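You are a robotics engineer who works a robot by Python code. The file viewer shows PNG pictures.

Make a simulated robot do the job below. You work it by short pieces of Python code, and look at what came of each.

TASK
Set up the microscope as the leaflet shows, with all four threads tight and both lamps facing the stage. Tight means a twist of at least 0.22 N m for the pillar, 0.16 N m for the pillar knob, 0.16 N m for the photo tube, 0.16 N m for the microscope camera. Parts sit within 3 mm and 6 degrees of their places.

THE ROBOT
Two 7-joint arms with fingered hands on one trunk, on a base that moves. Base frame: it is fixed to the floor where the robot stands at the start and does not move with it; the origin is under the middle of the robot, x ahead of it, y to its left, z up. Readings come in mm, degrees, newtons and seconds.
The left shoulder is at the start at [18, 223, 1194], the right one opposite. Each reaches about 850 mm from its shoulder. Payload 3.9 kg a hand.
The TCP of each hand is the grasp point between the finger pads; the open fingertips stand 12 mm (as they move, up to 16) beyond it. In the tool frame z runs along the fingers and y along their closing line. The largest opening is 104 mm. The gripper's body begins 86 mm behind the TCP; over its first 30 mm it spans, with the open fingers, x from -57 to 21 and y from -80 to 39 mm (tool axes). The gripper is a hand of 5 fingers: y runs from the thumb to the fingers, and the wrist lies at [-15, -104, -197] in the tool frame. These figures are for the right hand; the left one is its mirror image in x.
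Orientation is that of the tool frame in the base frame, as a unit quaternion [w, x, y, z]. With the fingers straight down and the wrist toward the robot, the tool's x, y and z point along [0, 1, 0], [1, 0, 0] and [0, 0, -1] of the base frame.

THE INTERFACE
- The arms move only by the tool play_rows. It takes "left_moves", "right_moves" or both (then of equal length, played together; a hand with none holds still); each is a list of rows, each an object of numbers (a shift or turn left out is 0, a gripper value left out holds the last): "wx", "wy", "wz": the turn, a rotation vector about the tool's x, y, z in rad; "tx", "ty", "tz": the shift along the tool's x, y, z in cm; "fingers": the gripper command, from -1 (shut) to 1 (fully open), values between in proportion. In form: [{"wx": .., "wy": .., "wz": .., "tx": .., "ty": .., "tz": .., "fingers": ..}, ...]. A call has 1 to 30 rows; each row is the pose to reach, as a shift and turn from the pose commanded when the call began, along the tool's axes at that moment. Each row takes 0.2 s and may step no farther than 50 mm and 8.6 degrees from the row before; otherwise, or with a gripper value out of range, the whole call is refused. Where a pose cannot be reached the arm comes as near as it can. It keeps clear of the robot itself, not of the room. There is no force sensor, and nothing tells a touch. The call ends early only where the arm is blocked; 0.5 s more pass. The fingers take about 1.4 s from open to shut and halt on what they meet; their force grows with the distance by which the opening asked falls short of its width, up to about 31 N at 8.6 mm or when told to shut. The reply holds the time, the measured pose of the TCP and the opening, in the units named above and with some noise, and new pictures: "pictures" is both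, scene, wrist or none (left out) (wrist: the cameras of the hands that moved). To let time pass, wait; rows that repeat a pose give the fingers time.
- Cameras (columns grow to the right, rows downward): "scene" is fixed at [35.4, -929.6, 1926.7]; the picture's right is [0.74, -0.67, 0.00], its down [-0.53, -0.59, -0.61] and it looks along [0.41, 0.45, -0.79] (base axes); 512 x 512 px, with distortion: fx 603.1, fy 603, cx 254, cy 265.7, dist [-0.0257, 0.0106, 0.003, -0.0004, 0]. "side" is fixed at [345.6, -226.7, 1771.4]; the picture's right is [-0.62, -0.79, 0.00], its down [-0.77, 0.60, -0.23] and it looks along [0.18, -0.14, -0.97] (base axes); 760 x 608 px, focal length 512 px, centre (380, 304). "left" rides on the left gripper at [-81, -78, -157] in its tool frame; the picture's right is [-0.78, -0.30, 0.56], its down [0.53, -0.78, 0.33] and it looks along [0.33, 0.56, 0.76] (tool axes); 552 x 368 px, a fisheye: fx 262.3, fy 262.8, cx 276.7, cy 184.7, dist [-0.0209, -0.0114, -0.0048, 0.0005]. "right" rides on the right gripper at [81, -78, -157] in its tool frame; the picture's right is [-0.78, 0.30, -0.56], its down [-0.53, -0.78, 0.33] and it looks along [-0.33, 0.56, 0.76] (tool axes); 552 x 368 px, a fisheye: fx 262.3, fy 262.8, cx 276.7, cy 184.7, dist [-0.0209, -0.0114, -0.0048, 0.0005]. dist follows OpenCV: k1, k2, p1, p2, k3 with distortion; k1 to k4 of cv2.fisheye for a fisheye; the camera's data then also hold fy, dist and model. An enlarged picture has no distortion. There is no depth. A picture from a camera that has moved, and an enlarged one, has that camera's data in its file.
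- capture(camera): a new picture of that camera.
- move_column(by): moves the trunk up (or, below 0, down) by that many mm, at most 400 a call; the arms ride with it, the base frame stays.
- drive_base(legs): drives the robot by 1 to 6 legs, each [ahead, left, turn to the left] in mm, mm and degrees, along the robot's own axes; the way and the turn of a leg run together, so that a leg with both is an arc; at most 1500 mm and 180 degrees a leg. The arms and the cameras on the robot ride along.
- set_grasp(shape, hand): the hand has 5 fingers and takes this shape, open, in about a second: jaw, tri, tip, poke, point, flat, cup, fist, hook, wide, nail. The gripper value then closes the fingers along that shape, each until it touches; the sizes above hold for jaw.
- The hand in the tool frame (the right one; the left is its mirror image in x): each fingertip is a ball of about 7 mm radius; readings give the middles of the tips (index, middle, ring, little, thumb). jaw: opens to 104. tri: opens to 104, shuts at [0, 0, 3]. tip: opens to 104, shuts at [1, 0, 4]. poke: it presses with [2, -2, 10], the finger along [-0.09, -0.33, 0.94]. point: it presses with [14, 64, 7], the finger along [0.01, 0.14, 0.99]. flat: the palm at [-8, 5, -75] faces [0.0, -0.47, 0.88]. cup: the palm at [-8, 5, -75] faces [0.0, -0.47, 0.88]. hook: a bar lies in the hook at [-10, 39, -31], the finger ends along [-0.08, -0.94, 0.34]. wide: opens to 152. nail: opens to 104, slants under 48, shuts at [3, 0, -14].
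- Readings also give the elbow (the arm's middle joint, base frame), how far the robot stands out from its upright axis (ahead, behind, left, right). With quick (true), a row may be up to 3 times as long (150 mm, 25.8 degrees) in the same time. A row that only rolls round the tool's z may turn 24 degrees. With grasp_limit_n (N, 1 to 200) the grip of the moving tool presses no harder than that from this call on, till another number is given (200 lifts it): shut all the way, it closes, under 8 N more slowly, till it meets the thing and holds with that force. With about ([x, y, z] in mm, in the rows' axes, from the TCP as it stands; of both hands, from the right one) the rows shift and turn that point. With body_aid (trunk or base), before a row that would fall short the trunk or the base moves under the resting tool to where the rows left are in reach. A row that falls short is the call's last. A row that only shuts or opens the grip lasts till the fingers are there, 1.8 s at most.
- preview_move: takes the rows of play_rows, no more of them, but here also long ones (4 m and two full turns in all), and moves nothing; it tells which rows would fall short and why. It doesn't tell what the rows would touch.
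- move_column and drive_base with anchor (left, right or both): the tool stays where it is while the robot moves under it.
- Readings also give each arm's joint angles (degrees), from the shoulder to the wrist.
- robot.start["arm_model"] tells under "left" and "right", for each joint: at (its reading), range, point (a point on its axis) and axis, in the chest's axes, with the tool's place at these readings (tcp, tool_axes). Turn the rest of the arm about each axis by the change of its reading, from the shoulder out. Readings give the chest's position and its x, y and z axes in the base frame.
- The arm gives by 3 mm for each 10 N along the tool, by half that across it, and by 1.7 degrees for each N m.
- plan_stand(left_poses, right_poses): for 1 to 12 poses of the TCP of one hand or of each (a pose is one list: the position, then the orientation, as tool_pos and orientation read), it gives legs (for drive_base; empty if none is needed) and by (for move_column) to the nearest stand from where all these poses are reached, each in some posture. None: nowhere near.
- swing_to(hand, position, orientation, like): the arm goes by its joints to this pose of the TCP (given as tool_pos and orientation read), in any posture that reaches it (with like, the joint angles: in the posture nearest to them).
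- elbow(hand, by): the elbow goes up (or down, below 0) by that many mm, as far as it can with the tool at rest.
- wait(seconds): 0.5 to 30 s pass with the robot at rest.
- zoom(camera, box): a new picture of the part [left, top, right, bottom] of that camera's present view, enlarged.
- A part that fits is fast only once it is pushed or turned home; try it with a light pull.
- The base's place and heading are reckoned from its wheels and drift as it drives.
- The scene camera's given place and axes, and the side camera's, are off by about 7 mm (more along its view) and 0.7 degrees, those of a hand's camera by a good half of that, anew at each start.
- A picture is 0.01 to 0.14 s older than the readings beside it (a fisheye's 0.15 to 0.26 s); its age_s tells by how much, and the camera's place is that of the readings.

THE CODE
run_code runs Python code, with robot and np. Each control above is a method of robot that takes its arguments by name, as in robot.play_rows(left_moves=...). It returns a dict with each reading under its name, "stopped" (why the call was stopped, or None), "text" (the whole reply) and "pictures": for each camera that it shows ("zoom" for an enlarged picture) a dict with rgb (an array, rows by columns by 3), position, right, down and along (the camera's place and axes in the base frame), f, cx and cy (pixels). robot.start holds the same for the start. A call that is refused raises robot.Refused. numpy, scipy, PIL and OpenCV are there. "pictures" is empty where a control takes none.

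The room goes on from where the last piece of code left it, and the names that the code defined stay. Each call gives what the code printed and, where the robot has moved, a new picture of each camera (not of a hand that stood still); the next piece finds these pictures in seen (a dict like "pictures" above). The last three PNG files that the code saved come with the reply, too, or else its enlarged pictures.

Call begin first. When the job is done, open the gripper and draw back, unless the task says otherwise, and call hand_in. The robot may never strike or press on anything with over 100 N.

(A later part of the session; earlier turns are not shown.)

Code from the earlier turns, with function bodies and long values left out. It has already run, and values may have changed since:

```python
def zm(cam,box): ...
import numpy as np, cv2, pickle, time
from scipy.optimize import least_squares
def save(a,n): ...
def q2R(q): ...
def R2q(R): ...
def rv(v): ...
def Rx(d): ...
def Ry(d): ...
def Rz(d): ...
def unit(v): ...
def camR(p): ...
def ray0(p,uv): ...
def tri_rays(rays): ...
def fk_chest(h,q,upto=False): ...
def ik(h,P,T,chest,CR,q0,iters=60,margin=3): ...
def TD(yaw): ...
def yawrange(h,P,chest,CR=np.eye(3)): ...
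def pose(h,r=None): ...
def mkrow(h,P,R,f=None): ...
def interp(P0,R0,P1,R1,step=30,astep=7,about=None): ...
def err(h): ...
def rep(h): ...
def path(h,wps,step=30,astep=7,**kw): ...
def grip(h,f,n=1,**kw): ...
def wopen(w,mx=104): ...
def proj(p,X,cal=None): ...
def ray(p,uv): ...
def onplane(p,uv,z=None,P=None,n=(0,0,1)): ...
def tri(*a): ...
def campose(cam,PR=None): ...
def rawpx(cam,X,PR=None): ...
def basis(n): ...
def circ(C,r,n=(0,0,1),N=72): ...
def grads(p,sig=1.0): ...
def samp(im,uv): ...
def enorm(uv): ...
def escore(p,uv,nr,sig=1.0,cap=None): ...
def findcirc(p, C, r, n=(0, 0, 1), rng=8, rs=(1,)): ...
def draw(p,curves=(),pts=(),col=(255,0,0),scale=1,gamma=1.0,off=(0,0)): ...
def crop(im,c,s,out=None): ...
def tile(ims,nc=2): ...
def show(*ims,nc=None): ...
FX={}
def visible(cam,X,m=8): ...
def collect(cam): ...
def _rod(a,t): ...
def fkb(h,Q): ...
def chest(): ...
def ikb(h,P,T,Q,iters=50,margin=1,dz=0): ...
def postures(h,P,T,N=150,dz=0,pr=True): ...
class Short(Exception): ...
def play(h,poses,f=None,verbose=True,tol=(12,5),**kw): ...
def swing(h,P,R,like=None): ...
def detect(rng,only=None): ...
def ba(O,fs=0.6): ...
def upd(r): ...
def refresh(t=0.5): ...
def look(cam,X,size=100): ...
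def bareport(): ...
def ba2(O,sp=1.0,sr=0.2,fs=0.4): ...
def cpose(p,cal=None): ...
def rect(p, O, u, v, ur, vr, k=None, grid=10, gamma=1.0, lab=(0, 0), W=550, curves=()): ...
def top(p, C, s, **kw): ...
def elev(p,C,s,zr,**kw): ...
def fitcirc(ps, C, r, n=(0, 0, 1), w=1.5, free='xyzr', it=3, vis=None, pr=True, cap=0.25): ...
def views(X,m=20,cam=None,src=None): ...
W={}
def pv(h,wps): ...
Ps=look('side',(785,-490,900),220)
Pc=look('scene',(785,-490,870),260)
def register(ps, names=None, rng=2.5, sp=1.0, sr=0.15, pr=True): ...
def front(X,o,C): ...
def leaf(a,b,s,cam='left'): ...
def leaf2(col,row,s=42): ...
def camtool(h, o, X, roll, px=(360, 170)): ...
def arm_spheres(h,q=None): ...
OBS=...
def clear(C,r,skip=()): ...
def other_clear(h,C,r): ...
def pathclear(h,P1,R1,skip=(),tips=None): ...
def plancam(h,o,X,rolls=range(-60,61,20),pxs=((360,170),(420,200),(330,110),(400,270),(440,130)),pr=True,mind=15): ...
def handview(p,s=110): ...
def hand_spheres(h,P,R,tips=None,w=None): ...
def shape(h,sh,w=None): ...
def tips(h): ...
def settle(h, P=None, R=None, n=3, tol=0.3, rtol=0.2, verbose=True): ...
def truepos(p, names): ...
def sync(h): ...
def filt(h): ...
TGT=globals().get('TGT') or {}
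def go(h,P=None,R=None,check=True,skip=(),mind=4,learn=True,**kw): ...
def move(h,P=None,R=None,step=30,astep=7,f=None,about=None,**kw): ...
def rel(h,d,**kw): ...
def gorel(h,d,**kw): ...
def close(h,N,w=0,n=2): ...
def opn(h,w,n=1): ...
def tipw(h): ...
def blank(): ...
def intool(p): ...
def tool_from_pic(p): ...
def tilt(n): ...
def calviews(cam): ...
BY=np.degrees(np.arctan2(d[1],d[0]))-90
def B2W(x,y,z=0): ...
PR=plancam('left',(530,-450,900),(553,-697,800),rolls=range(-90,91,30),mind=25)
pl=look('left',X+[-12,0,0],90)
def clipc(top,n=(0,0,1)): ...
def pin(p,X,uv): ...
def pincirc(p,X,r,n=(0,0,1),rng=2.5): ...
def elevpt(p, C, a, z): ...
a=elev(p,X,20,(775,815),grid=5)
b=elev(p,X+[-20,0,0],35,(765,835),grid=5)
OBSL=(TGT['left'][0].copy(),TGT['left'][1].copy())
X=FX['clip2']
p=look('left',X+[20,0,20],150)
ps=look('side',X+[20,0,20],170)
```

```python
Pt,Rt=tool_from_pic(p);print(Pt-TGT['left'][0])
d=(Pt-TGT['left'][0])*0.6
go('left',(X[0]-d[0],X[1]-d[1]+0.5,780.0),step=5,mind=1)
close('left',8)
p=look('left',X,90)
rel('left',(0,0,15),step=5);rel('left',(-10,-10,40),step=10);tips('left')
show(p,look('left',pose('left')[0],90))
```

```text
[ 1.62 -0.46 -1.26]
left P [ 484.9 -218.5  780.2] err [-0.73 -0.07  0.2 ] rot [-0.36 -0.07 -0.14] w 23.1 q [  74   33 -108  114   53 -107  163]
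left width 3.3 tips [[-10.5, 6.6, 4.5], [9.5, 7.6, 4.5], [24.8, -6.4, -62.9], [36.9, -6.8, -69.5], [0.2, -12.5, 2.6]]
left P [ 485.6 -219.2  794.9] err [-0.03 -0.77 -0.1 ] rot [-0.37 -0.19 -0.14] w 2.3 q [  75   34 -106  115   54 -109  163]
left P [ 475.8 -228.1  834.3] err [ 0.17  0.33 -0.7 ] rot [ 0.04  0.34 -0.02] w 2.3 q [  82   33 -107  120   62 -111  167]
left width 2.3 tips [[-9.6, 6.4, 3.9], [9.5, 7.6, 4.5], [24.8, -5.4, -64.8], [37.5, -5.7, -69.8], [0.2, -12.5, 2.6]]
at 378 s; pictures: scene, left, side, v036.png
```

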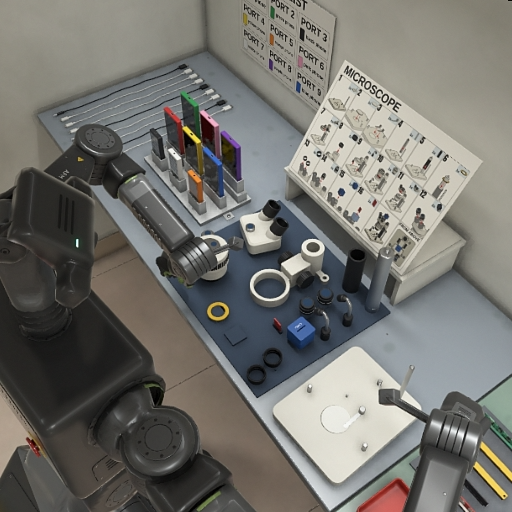

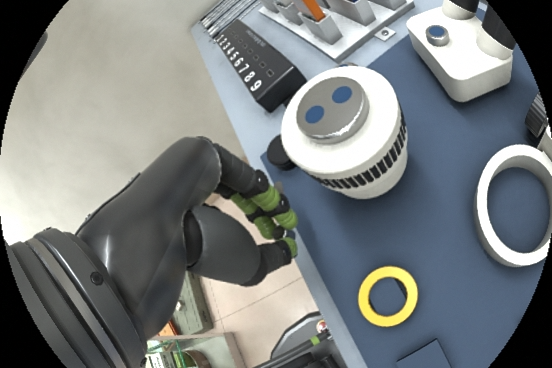

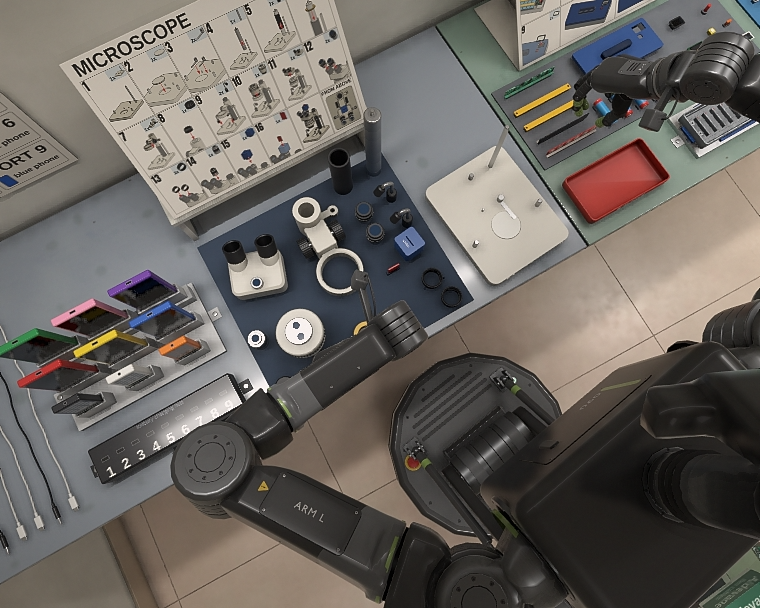

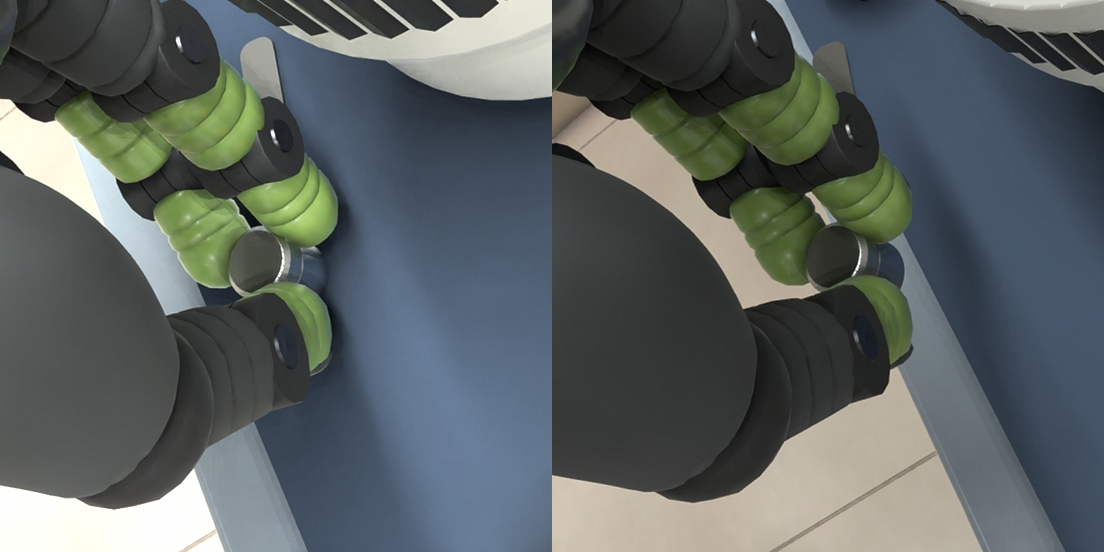

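```python
go('left',(490,-300,850),TD(40),step=15,astep=5)
go('left',(500,-450,850),TD(-10),step=15,astep=5);tips('left')
go('left',(455,-630,830),TD(-38),step=15,astep=5)
go('left',(455,-630,803),skip=['base'],step=8)
move('left',(455,-630,796.2),step=2);tips('left')
opn('left',24);rel('left',(0,0,45),step=10)
go('left',(520,-420,950),TD(-20));go('left',(540,-300,1020),TD(-20))
ps=look('side',(470,-645,785),110);show(top(ps,(470,-645,781.6),40))
```

```text
CLEARANCE [ 490. -300.  850.] [(2.7, 'zoom'), (58.8, 'table'), (93.4, 'knob')]
Traceback (most recent call last):
  File "code58", line 2, in <module>
    go('left',(490,-300,850),TD(40),step=15,astep=5)
    ~~^^^^^^^^^^^^^^^^^^^^^^^^^^^^^^^^^^^^^^^^^^^^^^
Short: clearance
at 378 s; pictures: none, as the robot has not moved
```

```python
go('left',(480,-275,845),TD(66),step=15,astep=5)
go('left',(490,-340,850),TD(30),step=15,astep=5)
go('left',(500,-450,850),TD(-10),step=15,astep=5);tips('left')
go('left',(455,-630,830),TD(-38),step=15,astep=5)
go('left',(455,-630,803),skip=['base'],step=8)
move('left',(455,-630,796.2),step=2);tips('left')
opn('left',24);rel('left',(0,0,45),step=10)
go('left',(520,-420,950),TD(-20));go('left',(540,-300,1020),TD(-20))
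ps=look('side',(470,-645,785),110);show(top(ps,(470,-645,781.6),40))
```

```text
left P [ 480.5 -276.   845.6] err [ 0.5 -1.   0.6] rot [ 0.11 -0.02  0.1 ] w 3.4 q [  87   24 -111  120   64 -109  165]
left P [ 490.8 -339.3  849.2] err [ 0.8  0.7 -0.8] rot [ 0.16  0.04 -0.  ] w 4.2 q [  92   19 -116  124   51  -97  141]
left P [ 500.2 -450.5  850.6] err [ 0.2 -0.5  0.6] rot [-0.32  0.03  0.02] w 3.0 q [  93   12 -116  118   40  -76  111]
left width 3.0 tips [[-8.8, 6.2, 4.6], [9.5, 7.6, 4.5], [25.0, -5.1, -66.5], [36.1, -6.5, -71.2], [-0.1, -10.9, 3.5]]
left P [ 455.  -630.3  829.9] err [ 0.  -0.3 -0.1] rot [-0.16 -0.2   0.21] w 3.0 q [  72   -8 -100   96   33  -73   75]
left P [ 455.1 -630.5  802.7] err [ 0.1 -0.5 -0.3] rot [-0.05 -0.15  0.1 ] w 2.4 q [ 63  -7 -96  93  26 -74  69]
left P [ 455.9 -630.6  796.7] err [ 0.9 -0.6  0.5] rot [-0.   -0.26  0.1 ] w 2.4 q [ 59  -6 -94  92  24 -74  66]
left width 2.4 tips [[-9.6, 5.3, 4.4], [9.5, 7.6, 4.5], [25.0, -5.1, -66.5], [36.1, -6.5, -71.2], [-1.7, -12.4, 3.0]]
left width 22.4 tips [[-9.2, 19.4, 3.7], [9.2, 19.2, 3.9], [24.4, -7.1, -56.1], [36.1, -7.8, -61.7], [0.5, -19.1, 2.9]]
left P [ 454.7 -630.9  842.6] err [-0.3 -0.9  1.4] rot [-0.16 -0.2   0.1 ] w 22.4 q [ 62  -7 -90  97  27 -80  65]
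left P [ 521.3 -419.8  947.4] err [ 1.3  0.2 -2.6] rot [-0.2   0.28 -0.2 ] w 22.4 q [ 70  25 -74 123  42 -93  67]
left P [ 540.  -298.4 1019.9] err [ 0.   1.6 -0.1] rot [-0.13  0.19  0.21] w 22.4 q [ 75  46 -61 128  60 -90  54]
at 396 s; pictures: scene, left, side, v037.png
```

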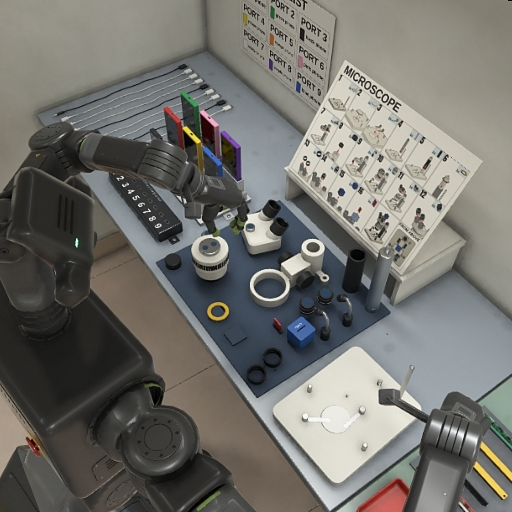

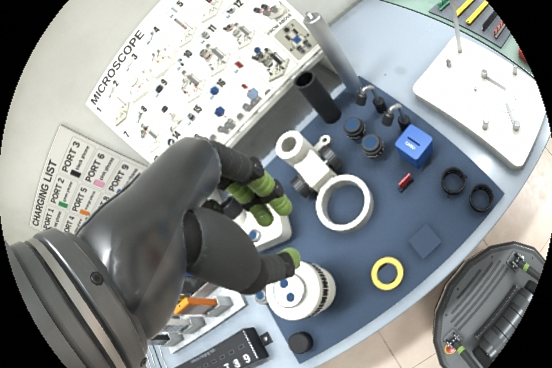

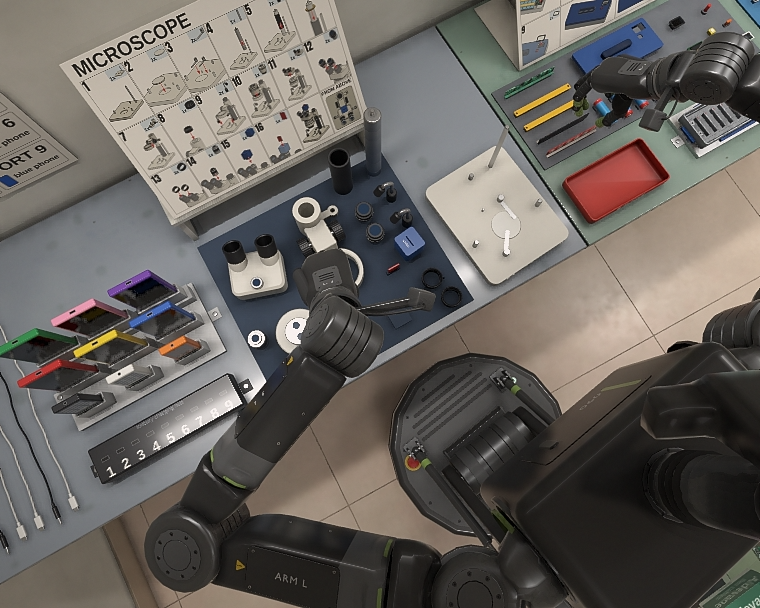

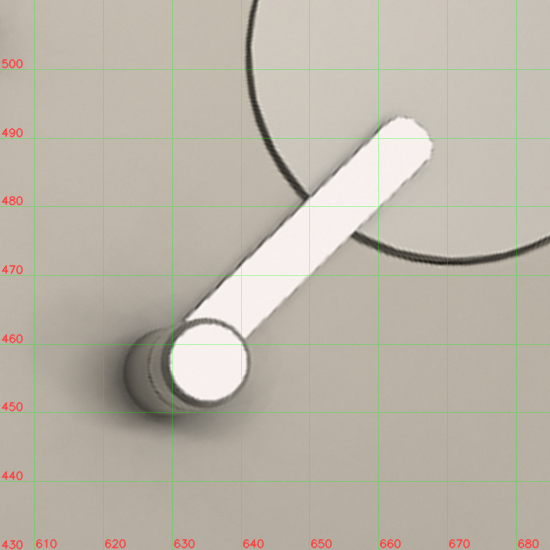

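```python
uv,sc,_=findcirc(ps,onplane(ps,proj(ps,(457.3,-635.2,781.6)),794.9),5.66,rng=2);X=onplane(ps,uv,794.9);print(X);FX['clip2']=X
opn('right',22)
go('right',(500,-750,930),TD(50));go('right',(470,-660,880),TD(110))
go('right',(X[0],X[1],815),TD(139),skip=['base'])
p=look('right',X,90);register([p],['clip2']);Pt,Rt=tool_from_pic(p);d=(Pt-TGT['right'][0]);print(d)
go('right',(X[0]-d[0]*0.6,X[1]-d[1]*0.6,796.6),step=5,skip=['base'],mind=1)
close('right',8);FX.pop('clip2')
rel('right',(0,0,15),step=5);rel('right',(0,0,30),step=10);tips('right')
go('right',(510,-650,850),TD(65),step=15,astep=5)
Xp=PT['pinL']
go('right',(Xp[0]-1.2,Xp[1]+1.5,840),TD(-0.5),step=15,astep=5)
go('right',(Xp[0]-1.2,Xp[1]+1.5,815),step=10,skip=['base']);tips('right')
P,R=OBSL;P=P+[0,35,0]
opn('left',30);go('left',(580,-380,1030),TD(-40));go('left',P+[0,60,50],R);go('left',P,R)
X=Xp+[0,0,8]
pl=look('left',X+[-12,0,0],90);pr_=look('right',X,60)
hub=pose('right')[0]+[0,0,-1.3];cv=clipc(hub)+[circ(Xp,1.9,N=12)]
show(elev(pl,X,30,(772,832),grid=5,curves=cv),draw(pr_,cv))
```

```text
[ 455.9 -629.7  794.9]
right width 21.9 tips [[7.7, 14.6, 3.1], [-8.8, 15.8, 3.0], [-26.0, -7.2, -58.3], [-35.4, -8.1, -63.7], [0.9, -11.6, 0.9]]
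right P [ 499.4 -751.4  929.6] err [-0.6 -1.4 -0.4] rot [-0.08 -0.22  0.01] w 19.3 q [ 87  89 -94 118 102 -48 -28]
right P [ 470.7 -660.8  879.9] err [ 0.7 -0.8 -0.1] rot [0.07 0.25 0.39] w 19.3 q [ 82  67 -95 108 119 -68 -80]
right P [ 456.1 -629.1  815.8] err [0.2 0.6 0.8] rot [ 0.06  0.15 -0.07] w 19.3 q [  76   54  -98  100  115  -75 -101]
reg [ 0.81 -0.2  -0.16] [-0.   -0.01  0.  ] [('clip2', 0.03)]
[ 0.39 -1.47  1.45]
right P [ 455.5 -628.2  796.2] err [-0.17  0.62 -0.4 ] rot [ 0.06  0.15 -0.23] w 19.3 q [  74   53  -98   98  114  -73 -102]
right width 4.4 tips [[8.4, 9.4, 3.9], [-9.1, 8.9, 3.5], [-24.8, -7.0, -62.0], [-36.5, -7.2, -68.2], [0.6, -9.7, 3.0]]
right P [ 455.3 -628.8  812.2] err [-0.37  0.02  0.6 ] rot [-0.27 -0.25 -0.23] w 4.4 q [  76   54  -98  100  114  -74 -101]
right P [ 455.9 -630.3  840.2] err [ 0.23 -1.48 -1.4 ] rot [-0.27 -0.25 -0.23] w 4.4 q [ 78  55 -96 103 115 -77 -98]
right width 4.4 tips [[9.0, 9.2, 3.7], [-9.1, 8.9, 3.5], [-25.3, -5.3, -65.2], [-37.5, -6.0, -70.0], [0.1, -10.3, 3.3]]
right P [ 510.9 -651.9  850.1] err [ 0.9 -1.9  0.1] rot [-0.05 -0.22 -0.07] w 3.7 q [ 78  71 -98 114  95 -39 -30]
right P [ 555.5 -653.   840. ] err [ 0.87 -1.26  0.  ] rot [-0.   -0.16  0.01] w 3.1 q [ 70  62 -92 123  32 -65  76]
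right P [ 555.1 -651.8  814.7] err [ 0.47 -0.06 -0.3 ] rot [-0.   -0.16  0.26] w 3.1 q [ 67  61 -93 121  28 -62  78]
right width 3.1 tips [[9.0, 9.2, 3.7], [-9.1, 8.9, 3.5], [-25.3, -5.3, -65.2], [-37.5, -6.0, -70.0], [1.0, -9.7, 2.7]]
left width 27.5 tips [[-8.4, 22.3, 3.4], [8.8, 22.1, 4.4], [24.4, -7.1, -56.1], [36.1, -7.8, -61.7], [0.1, -22.4, 2.4]]
left P [ 579.7 -380.8 1031. ] err [-0.3 -0.8  1. ] rot [0.1  0.05 0.05] w 27.5 q [ 78  32 -62 112  65 -82  34]
left P [ 620.9 -519.3  992.7] err [0.11 0.83 0.47] rot [-0.2  -0.07  0.22] w 27.5 q [  96   25 -121   92   57   33  -25]
left P [ 621.6 -579.8  942.4] err [0.81 0.33 0.17] rot [ 0.18  0.17 -0.09] w 27.5 q [  88   15 -119   82   60   32  -30]
at 425 s; pictures: scene, right, left, side, v038.png
```

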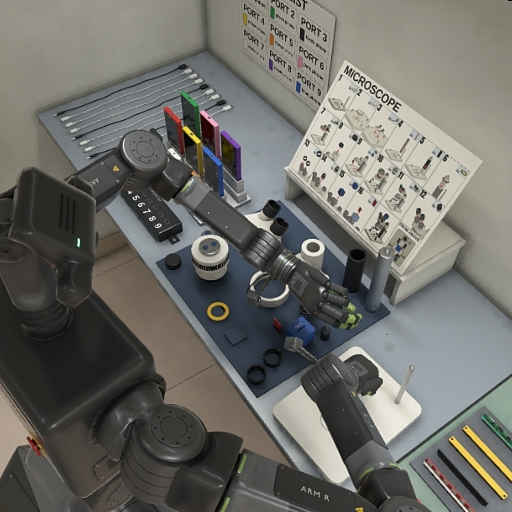

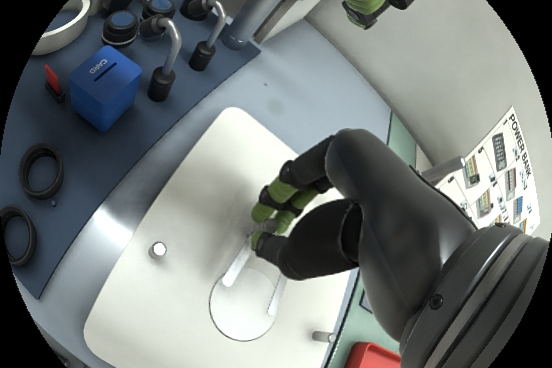

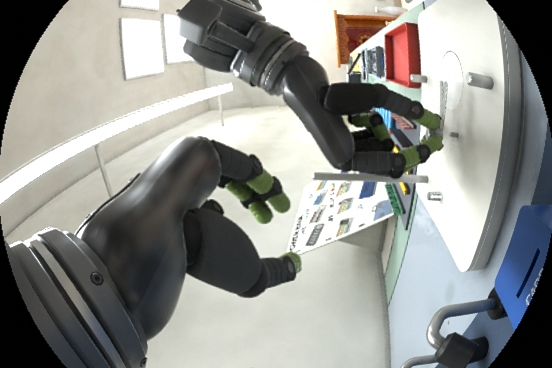

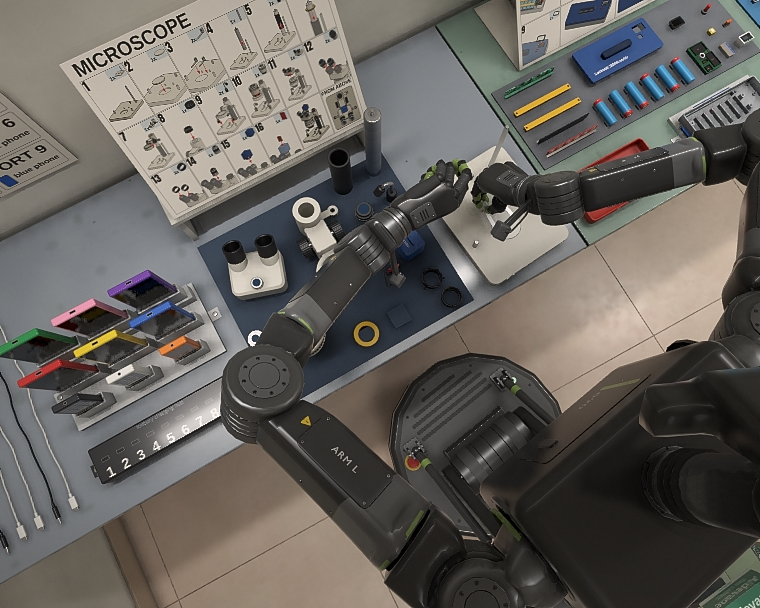

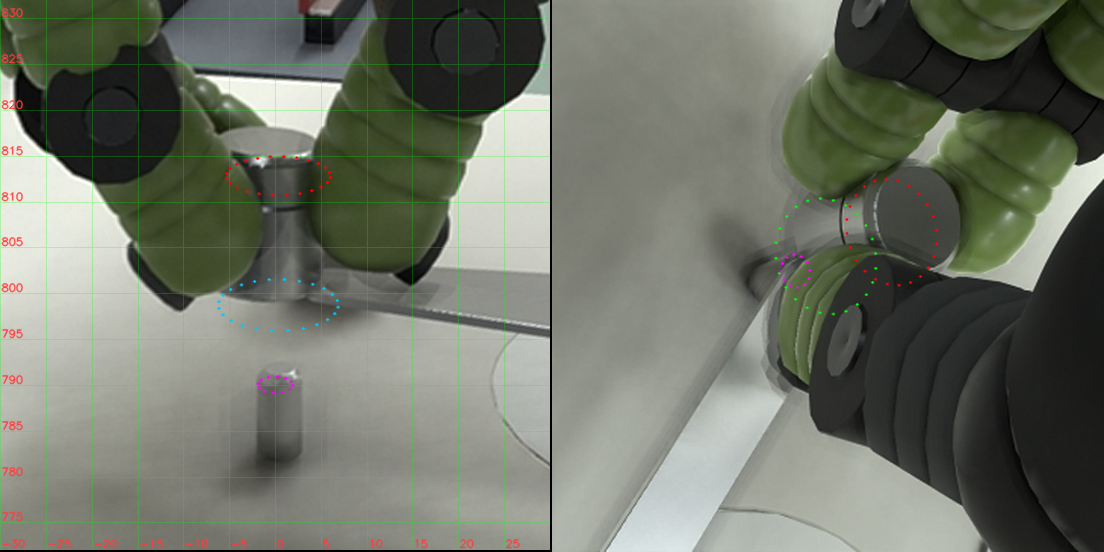

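```python
pw=look('right',(515,-635,790),140);register([pw],['lampL','recess']);pr_['fix']=pw['fix']
uvp=elevpt(pl,X,0.4,791.3);uvh=elevpt(pl,X,-0.7,816.3);uvb=elevpt(pl,X,-0.7,801.8)
print(pin(pl,Xp,uvp))
H,d=tri((pl,uvh),(pr_,(366,218)));print(H,d,H-Xp)
pb=look('right',X+[-25,0,5],90);pb['fix']=pw['fix']
show(top(pb,(H[0]-20,H[1],H[2]-13.3),35),elev(pl,X+[-20,0,0],35,(765,835),grid=5))
```

```text
reg [-0.25  0.78 -1.04] [ 0.02 -0.04  0.06] [('lampL', 0.1), ('recess', 0.11)]
[ 0.35  0.5  -1.01]
[ 556.71 -652.35  815.32] [0.15748554280315674, 0.15748554280306842] [ 0.87  0.88 25.24]
at 425 s; pictures: v039.png
```

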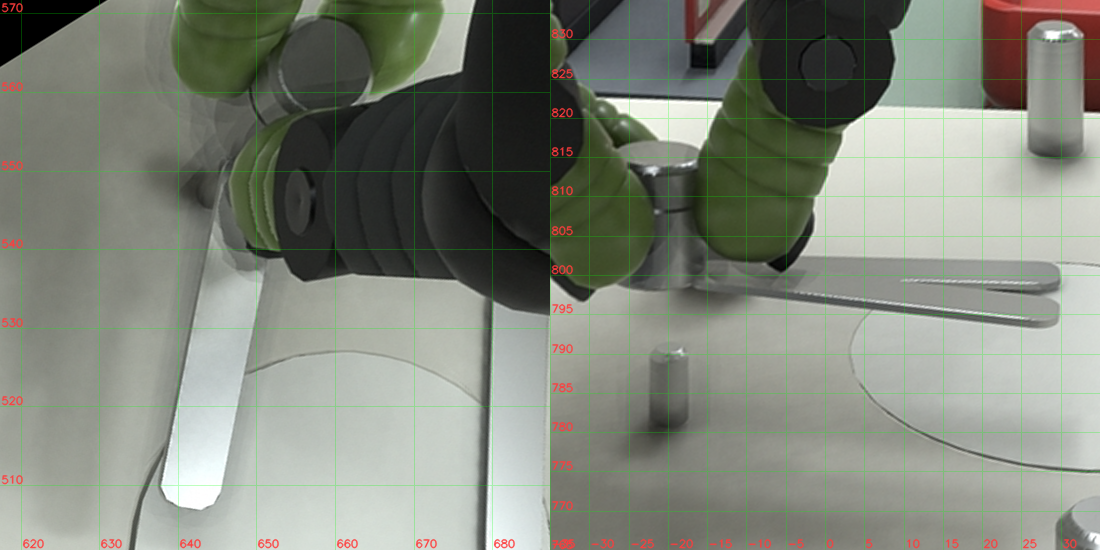

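```python
Ctop=np.array([H[0]-20,H[1],H[2]-13.3])
tipR=proj(pb,(507.0,-641.2,Ctop[2]));tipL=elevpt(pl,X+[-20,0,0],29.6,795.3)
T,d=tri((pb,tipR),(pl,tipL));print(T,d)
C,r,n=fitcirc([pl,pr_],H,5.66,free='xyzn',w=0.6);print(tilt(n))
print('bottom',C-n*14.3,'blade',T-(C-n*13.2))
show(elev(pl,X,15,(793,823),grid=5,curves=clipc(C,n)),draw(pr_,clipc(C,n)))
```

```text
[ 507.36 -641.81  800.55] [0.13134750530119396, 0.13134750530115813]
circ [ 556.47 -652.01  815.75] r 5.66 n [-0.046, -0.063, 0.997] med 0.08 N 168
[-2.64 -3.61]
bottom [ 557.13 -651.11  801.49] blade [-49.72   9.37  -2.04]
at 425 s; pictures: v040.png
```

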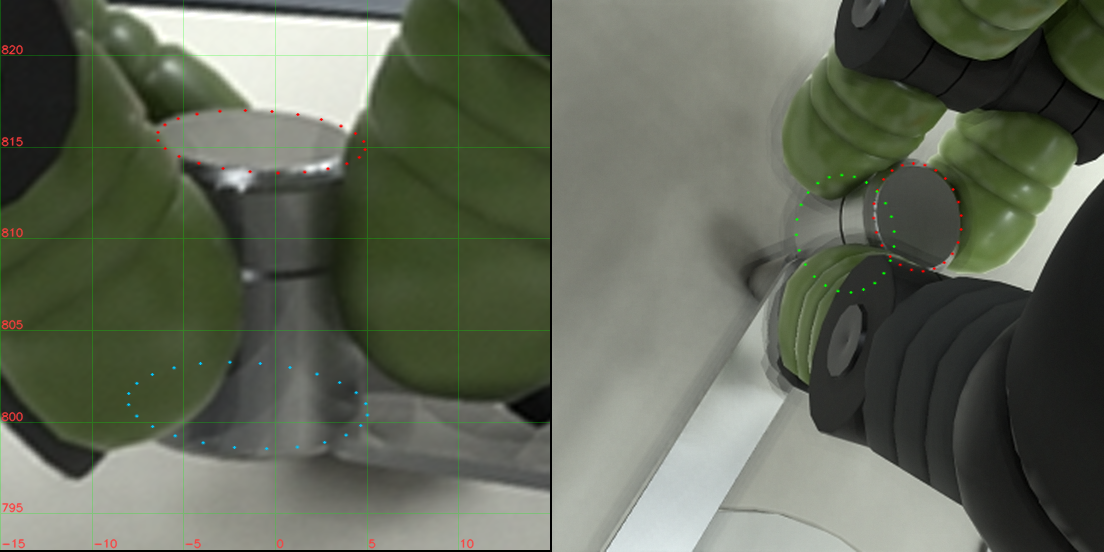

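```python
lib14=r'''
def rotfrom(a,b):
    a=unit(a);b=unit(b);ax=np.cross(a,b);s=np.linalg.norm(ax)
    return np.eye(3) if s<1e-9 else rv(ax/s*np.arctan2(s,a@b))
def alignpose(h,Xc,nc,Xt,nt=(0,0,1),spin=0):
    P,R=TGT[h];Q=rv(unit(nt)*np.radians(spin))@rotfrom(nc,nt);return np.array(Xt,float)+Q@(P-np.array(Xc,float)),Q@R
'''
open('lib14.py','w').write(lib14); exec(lib14)
move('right',*alignpose('right',C-n*14.3,n,Xp+[0,0,4.5],spin=6.6),step=3,astep=3)
pl2=look('left',X,60);pl2['fix']=pl['fix'];pr2=look('right',X,60);pw=look('right',(515,-635,790),140);register([pw],['lampL','recess']);pr2['fix']=pw['fix']
C,r,n=fitcirc([pl2,pr2],Xp+[0,0,18.8],5.66,free='xyzn',w=1.2);print(tilt(n),C-n*14.3-Xp)
cv=clipc(C,n)+[circ(Xp,1.9,N=12)]
show(elev(pl2,X,20,(775,815),grid=5,curves=cv),draw(pr2,cv))
```

```text
right P [ 554.4 -653.4  807.7] err [ 0.46 -0.17 -0.5 ] rot [ 0.04 -0.3  -0.17] w 4.3 q [ 70  60 -96 119  32 -61  70]
reg [-0.3   0.32  0.17] [-0.01  0.    0.  ] [('lampL', 0.03), ('recess', 0.02)]
circ [ 556.13 -652.85  809.24] r 5.66 n [0.006, -0.016, 1.0] med 0.11 N 183
[ 0.36 -0.9 ] [0.21 0.62 4.86]
at 427 s; pictures: scene, right, side, v041.png
```

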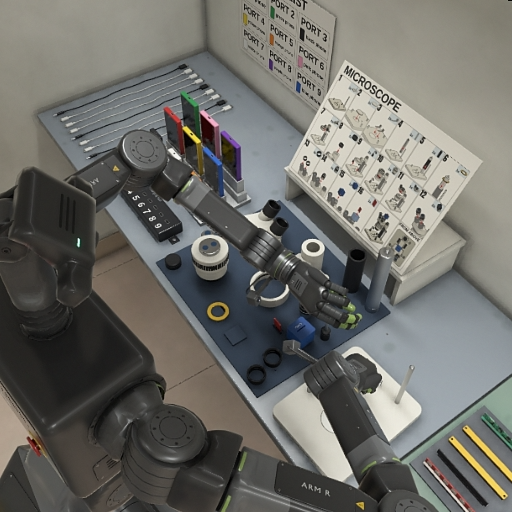

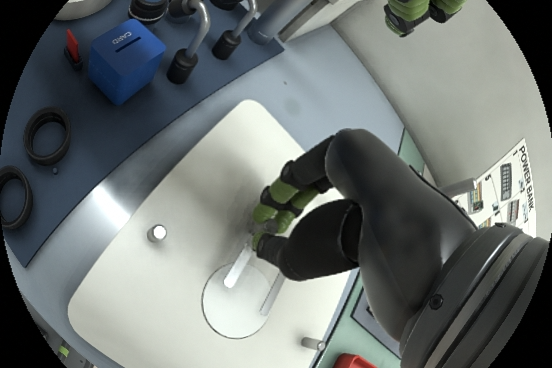

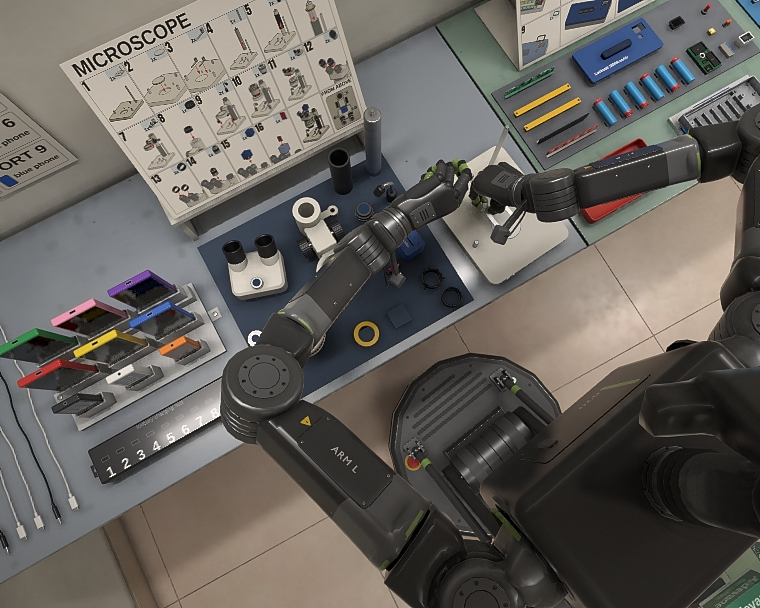

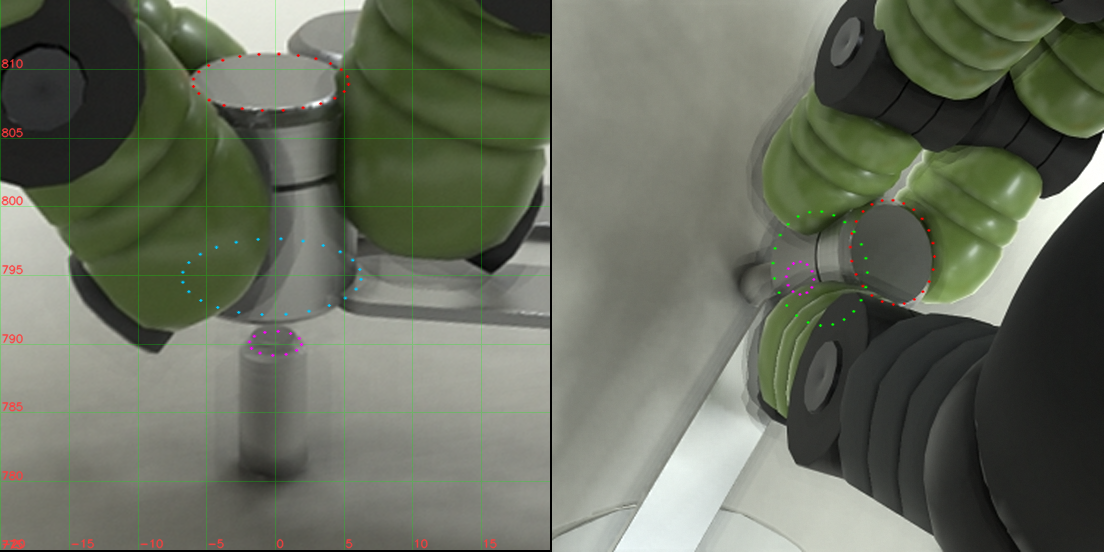

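```python
ims=[]
rel('right',(-0.1,-0.4,-3),step=1.5)
for dz in (-5,-4):
    rel('right',(0,0,dz),step=1.5);p=look('left',X,60);p['fix']=pl['fix'];ims.append(elev(p,X,20,(775,815),grid=5))
tips('right');show(*ims)
```

```text
right P [ 552.9 -654.3  803.9] err [-0.94 -0.67 -1.3 ] rot [ 0.04 -0.3  -0.17] w 4.3 q [ 69  60 -96 119  31 -61  70]
right P [ 552.8 -653.   801. ] err [-1.04  0.63  0.8 ] rot [ 0.04 -0.3  -0.17] w 4.7 q [ 69  60 -96 118  31 -61  70]
right P [ 552.6 -653.4  795.4] err [-1.24  0.23 -0.8 ] rot [ 0.12 -0.22 -0.17] w 3.4 q [ 68  59 -96 118  30 -60  71]
right width 2.9 tips [[9.6, 9.0, 4.1], [-7.9, 8.5, 3.7], [-25.3, -5.3, -65.2], [-37.5, -6.0, -70.0], [0.9, -10.6, 2.7]]
at 431 s; pictures: scene, right, side, v042.png
```

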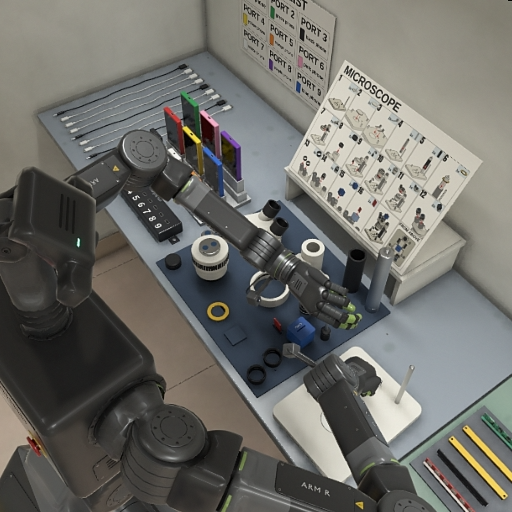

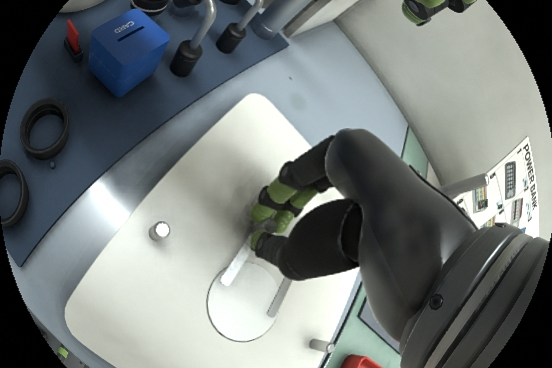

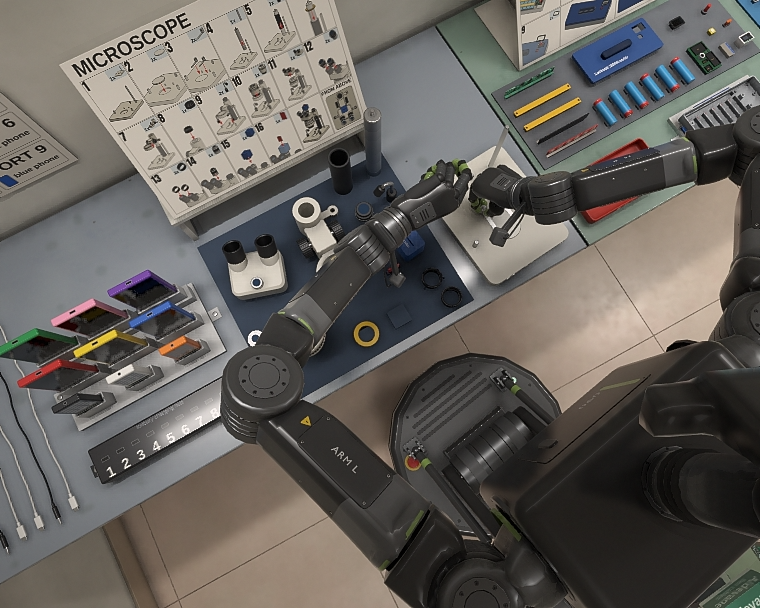

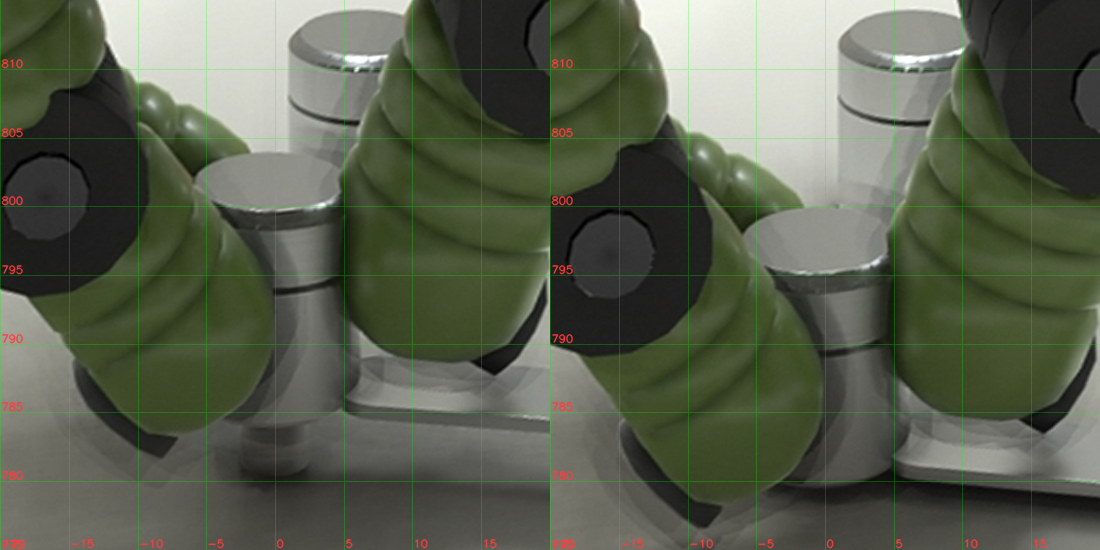

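```python
rel('right',(0,0,-2.5),step=1.5);rel('right',(0,0,1.5));opn('right',26);rel('right',(0,0,45),step=10)
p=look('left',X,60);p['fix']=pl['fix'];a=elev(p,X,20,(775,815),grid=5)
shape('right','poke')
R=TD(0);pk=np.array([2,-2,10.])
for Xq in (PT['pinL'],PT['pinR']):
    T=np.array([Xq[0],Xq[1],795.5])
    go('right',T-R@pk+[0,0,25],R,check=False)
    for dz in (4,1,-1,-3):move('right',T-R@pk+[0,0,dz],step=6 if dz==4 else 2)
    if Xq is PT['pinL']:p=look('left',X,60);p['fix']=pl['fix'];b=elev(p,X,20,(775,815),grid=5)
    rel('right',(0,0,30),step=10)
go('right',(540,-790,900),TD(10),check=False)
p=look('left',X,60);p['fix']=pl['fix'];c=elev(p,X,20,(775,815),grid=5)
go('left',OBSL[0]+[0,95,60],OBSL[1]);go('left',(560,-300,1020),TD(-20))
ps=look('side',B2W(25,0,0),120)
show(a,b,c,rect(ps,B2W(25,0,1),Rz(BY)@[0,-1,0],Rz(BY)@[1,0,0],(-45,45),(-45,45)))
```

```text
right P [ 553.9 -655.   796.1] err [ 0.06 -1.37  2.4 ] rot [ 0.04 -0.14 -0.17] w 2.9 q [ 68  59 -96 118  30 -60  71]
right P [ 553.6 -654.9  796.2] err [-0.24 -1.27  1.  ] rot [ 0.04 -0.14 -0.17] w 2.9 q [ 68  59 -96 118  30 -60  71]
right width 23.6 tips [[7.6, 19.7, 4.0], [-7.9, 19.9, 3.5], [-25.2, -7.3, -55.2], [-37.8, -8.1, -62.0], [0.3, -21.1, 3.7]]
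right P [ 554.4 -653.5  840.3] err [0.56 0.13 0.1 ] rot [ 0.04 -0.14 -0.17] w 23.6 q [ 72  62 -93 122  37 -65  67]
right width 0.0 tips [[2.0, 3.0, 3.9], [-8.2, -4.1, -42.3], [-25.1, -6.7, -53.2], [-38.4, -9.2, -56.2], [9.8, 1.4, -38.9]]
right P [ 556.9 -654.9  830.4] err [-0.93  0.34 -0.1 ] rot [-0.08 -0.08  0.  ] w 0.0 q [ 70  62 -94 122  31 -63  76]
right P [ 558.  -653.6  809. ] err [ 0.17  1.64 -0.5 ] rot [-0.08 -0.08  0.  ] w 0.0 q [ 68  61 -94 120  28 -61  78]
right P [ 558.6 -654.5  805.3] err [ 0.77  0.74 -1.2 ] rot [-0.08 -0.24  0.  ] w 0.0 q [ 67  61 -94 120  28 -61  78]
right P [ 558.6 -654.6  805.1] err [0.77 0.64 0.6 ] rot [ 0.08 -0.41  0.16] w 0.0 q [ 67  61 -94 120  28 -61  78]
right P [ 559.6 -655.   805.5] err [1.77 0.24 3.  ] rot [ 0.   -0.49  0.  ] w 0.0 q [ 67  61 -94 119  27 -61  78]
right P [ 557.8 -653.6  831.6] err [-0.03  1.64 -0.9 ] rot [-0.08 -0.08  0.  ] w 0.0 q [ 70  62 -92 122  32 -64  76]
right P [ 554.6 -699.2  830. ] err [-0.12 -0.07 -0.5 ] rot [-0.08 -0.08  0.  ] w 0.0 q [ 70  69 -94 121  33 -56  72]
right P [ 554.9 -700.   809.5] err [ 0.18 -0.87  0.  ] rot [-0.08 -0.08  0.  ] w 0.0 q [ 68  68 -94 119  30 -55  73]
right P [ 554.3 -699.3  808. ] err [-0.42 -0.17  1.5 ] rot [ 0.   -0.16  0.  ] w 0.0 q [ 67  68 -94 119  30 -54  74]
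right P [ 555.4 -699.8  805.8] err [ 0.68 -0.67  1.3 ] rot [ 0.08 -0.24  0.  ] w 0.0 q [ 67  68 -94 119  29 -54  74]
right P [ 557.5 -698.9  806. ] err [2.78 0.23 3.5 ] rot [ 0.08 -0.41  0.16] w 0.0 q [ 67  68 -94 118  29 -54  74]
right P [ 554.3 -698.9  833.4] err [-0.42  0.23  0.9 ] rot [ 0.   -0.16  0.08] w 0.0 q [ 70  69 -93 121  34 -57  71]
right P [ 539.2 -790.8  902.7] err [-0.8 -0.8  2.7] rot [ 0.09 -0.07 -0.02] w 0.0 q [ 77  87 -89 119  63 -45  33]
left P [ 620.8 -519.9 1002.1] err [ 0.01  0.23 -0.13] rot [ 0.16  0.07 -0.05] w 27.5 q [  97   25 -121   93   57   32  -24]
left P [ 561.  -302.3 1021.3] err [ 1.  -2.3  1.3] rot [-0.  -0.   0.3] w 27.6 q [ 68  40 -52 124  55 -95  48]
at 456 s; pictures: scene, right, left, side, v043.png
```

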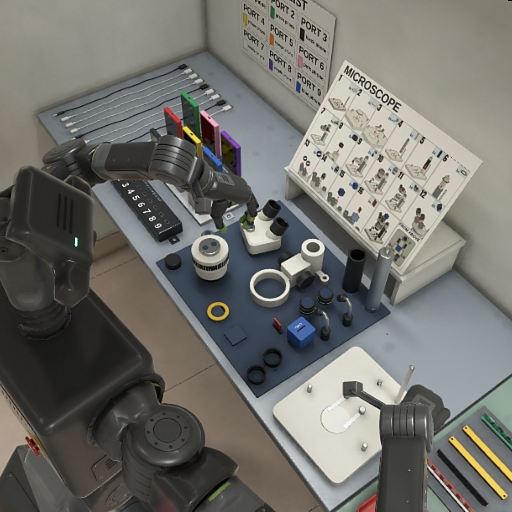

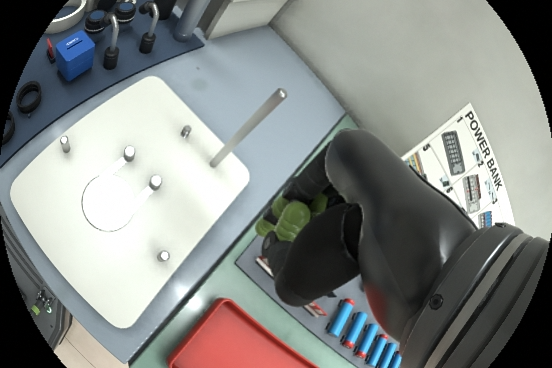

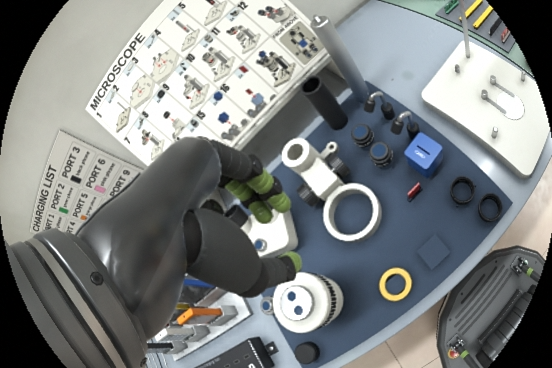

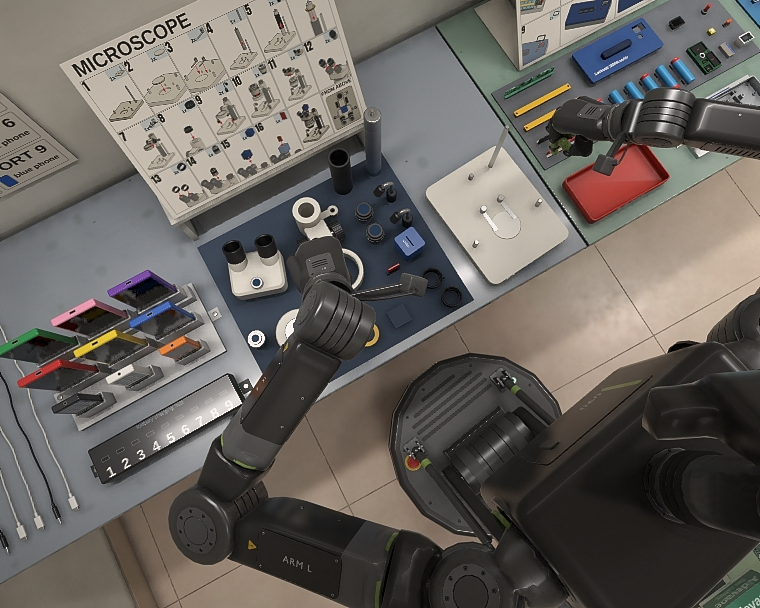

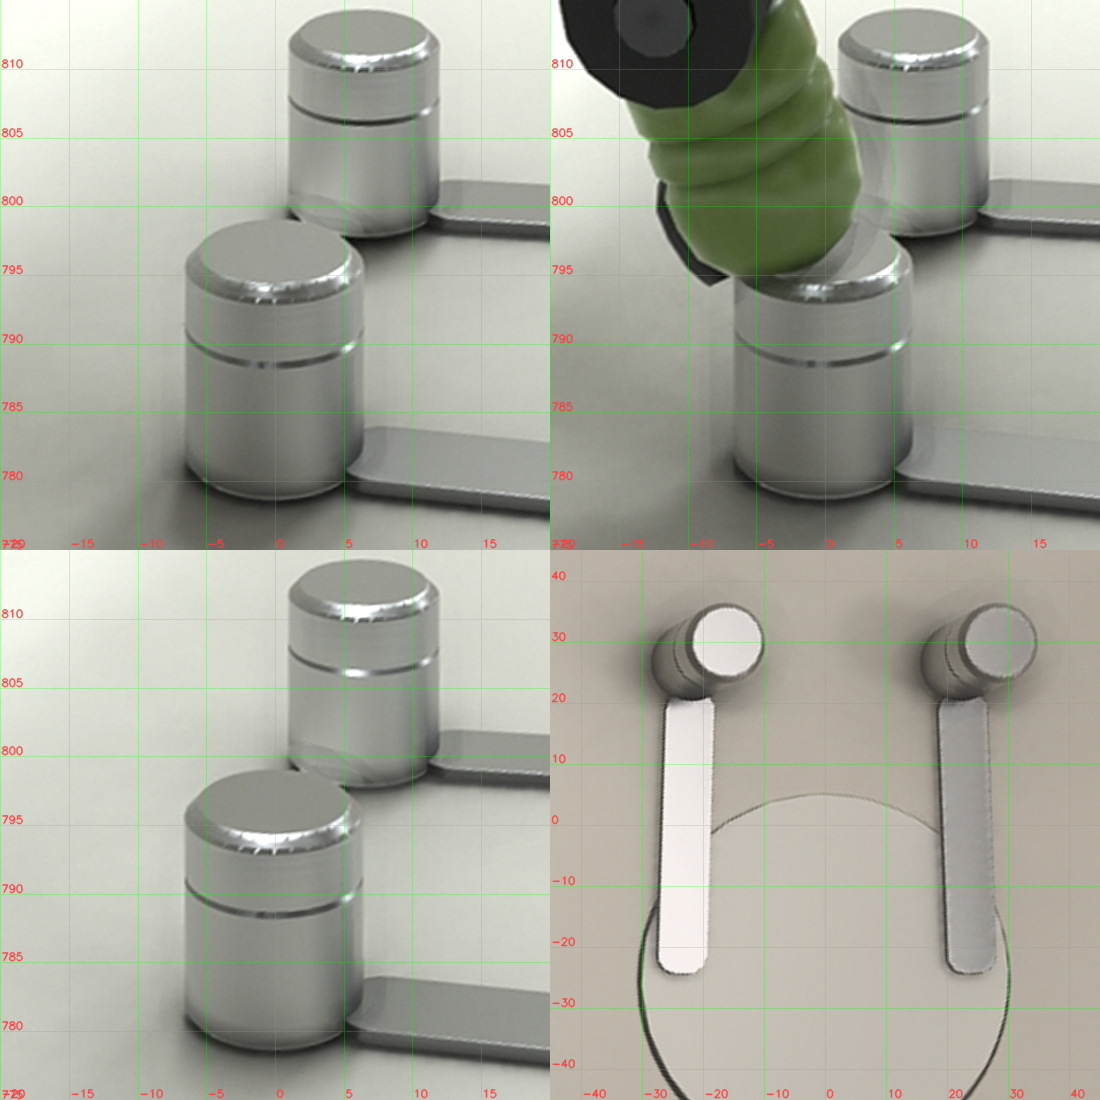

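```python
lib15=r'''
def sil(p,A,B,r,N=30):
    o,_=cpose(p);a=unit(np.array(B)-A);t=np.linspace(0,1,N)[:,None];M=np.array(A,float)+(np.array(B)-A)*t
    v=o-M[0];v=v-a*(v@a);D=np.linalg.norm(v);v/=D;s=np.cross(a,v);c=r/D;k=np.sqrt(1-c*c)
    return np.r_[M+r*(c*v+k*s),M+r*(c*v-k*s)]
def fitcyl(ps,A,B,r,w=2.0,it=3,freer=False,pr=True,N=30,keep=None,thr=1.2,tiltfree=True):
    A=np.array(A,float);B=np.array(B,float);a,b=basis(B-A)
    for t in range(it):
        obs=[]
        for j,p in enumerate(ps):
            X=sil(p,A,B,r,N);uv=proj(p,X);nr=np.zeros_like(uv)
            for s in (slice(0,N),slice(N,2*N)):
                d=unit(uv[s][-1]-uv[s][0]);nr[s]=[d[1],-d[0]]
            o,R=cpose(p);k=p['f']/(((A+B)/2-o)@R[:,2]);ww=max(w*k/(1+t*0.8),2.0);g=np.arange(-ww,ww+.01,0.25)
            sc=escore(p,uv[:,None]+g[None,:,None]*nr[:,None],nr[:,None],0.8)**2;i=(sc*np.exp(-0.5*(g/ww)**2)).argmax(1);s=sc[np.arange(2*N),i]
            ok=(i>0)&(i<len(g)-1)&(s>thr);obs.append((p,ok,uv+g[i][:,None]*nr,nr,k))
        def un(x):
            dA=a*x[0]+b*x[1];dB=(a*x[2]+b*x[3]) if tiltfree else dA
            return A+dA,B+dB,r+x[4]*freer
        def res(x):
            A2,B2,r2=un(x);return np.r_[np.concatenate([(((proj(p,sil(p,A2,B2,r2,N))-e)*nr).sum(1)/k)[ok] for p,ok,e,nr,k in obs]),x*0.03]
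        s=least_squares(res,np.zeros(5),loss='cauchy',f_scale=0.2);A,B,r=un(s.x)
    if pr:print('cyl',A,B,'r %.2f'%r,'tilt',tilt(B-A),'med %.2f'%np.median(np.abs(s.fun)),[int(o[1].sum()) for o in obs])
    return A,B,r
'''
open('lib15.py','w').write(lib15); exec(lib15)
OBS['clipL']=(555.8,-653.2,7,780,796)
A,B,r=fitcyl([Ps,Pc,W['pil']],(773.5,-536.8,790),(773.5,-536.8,955),15.5,freer=True,tiltfree=False)
PIL=A.copy();RP=r
shape('right','tri',55)
go('right',(600,-720,1050),TD(15))
go('right',(PIL[0],PIL[1],1030),TD(15))
go('right',(PIL[0],PIL[1],990),step=10)
go('right',(PIL[0],PIL[1],958.5),step=8)
p=look('right',(PIL[0],PIL[1],965),110);q=intool(p)
C,r,n=fitcirc([q],(0,0,-11.3),14.5,free='xy',w=2.5)
show(draw(q,[circ(C,14.5)],tips('right')))
```

```text
cyl [ 774.25 -536.89  790.  ] [ 774.25 -536.89  955.  ] r 15.92 tilt [0. 0.] med 0.12 [60, 59, 44]
right width 54.2 tips [[8.9, 34.2, 3.6], [-9.6, 34.7, 4.4], [-24.6, -7.6, -55.3], [-36.6, -7.9, -62.2], [1.0, -35.2, 2.7]]
right P [ 599.8 -719.  1049.3] err [-0.2  1.  -0.7] rot [-0.3  -0.2  -0.21] w 54.2 q [ 97  71 -82 112  79 -69  29]
right P [ 774.1 -534.6 1028.9] err [-0.15  2.29 -1.1 ] rot [-0.16 -0.02 -0.21] w 54.2 q [ 95  27 -83  71  71 -66  32]
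right P [ 773.3 -535.2  988.7] err [-0.95  1.69 -1.3 ] rot [-0.16 -0.02 -0.21] w 54.2 q [ 92  27 -86  72  68 -62  34]
right P [ 773.6 -536.4  958. ] err [-0.65  0.49 -0.5 ] rot [-0.16 -0.02 -0.21] w 54.2 q [ 88  27 -86  72  66 -59  34]
circ [  0.32  -0.75 -11.3 ] r 14.50 n  med 0.15 N 79
right width 54.2 tips [[8.9, 34.2, 3.6], [-9.6, 34.7, 4.4], [-24.6, -7.6, -55.3], [-36.6, -7.9, -62.2], [1.0, -35.2, 2.7]]
at 467 s; pictures: scene, right, side, v044.png
```

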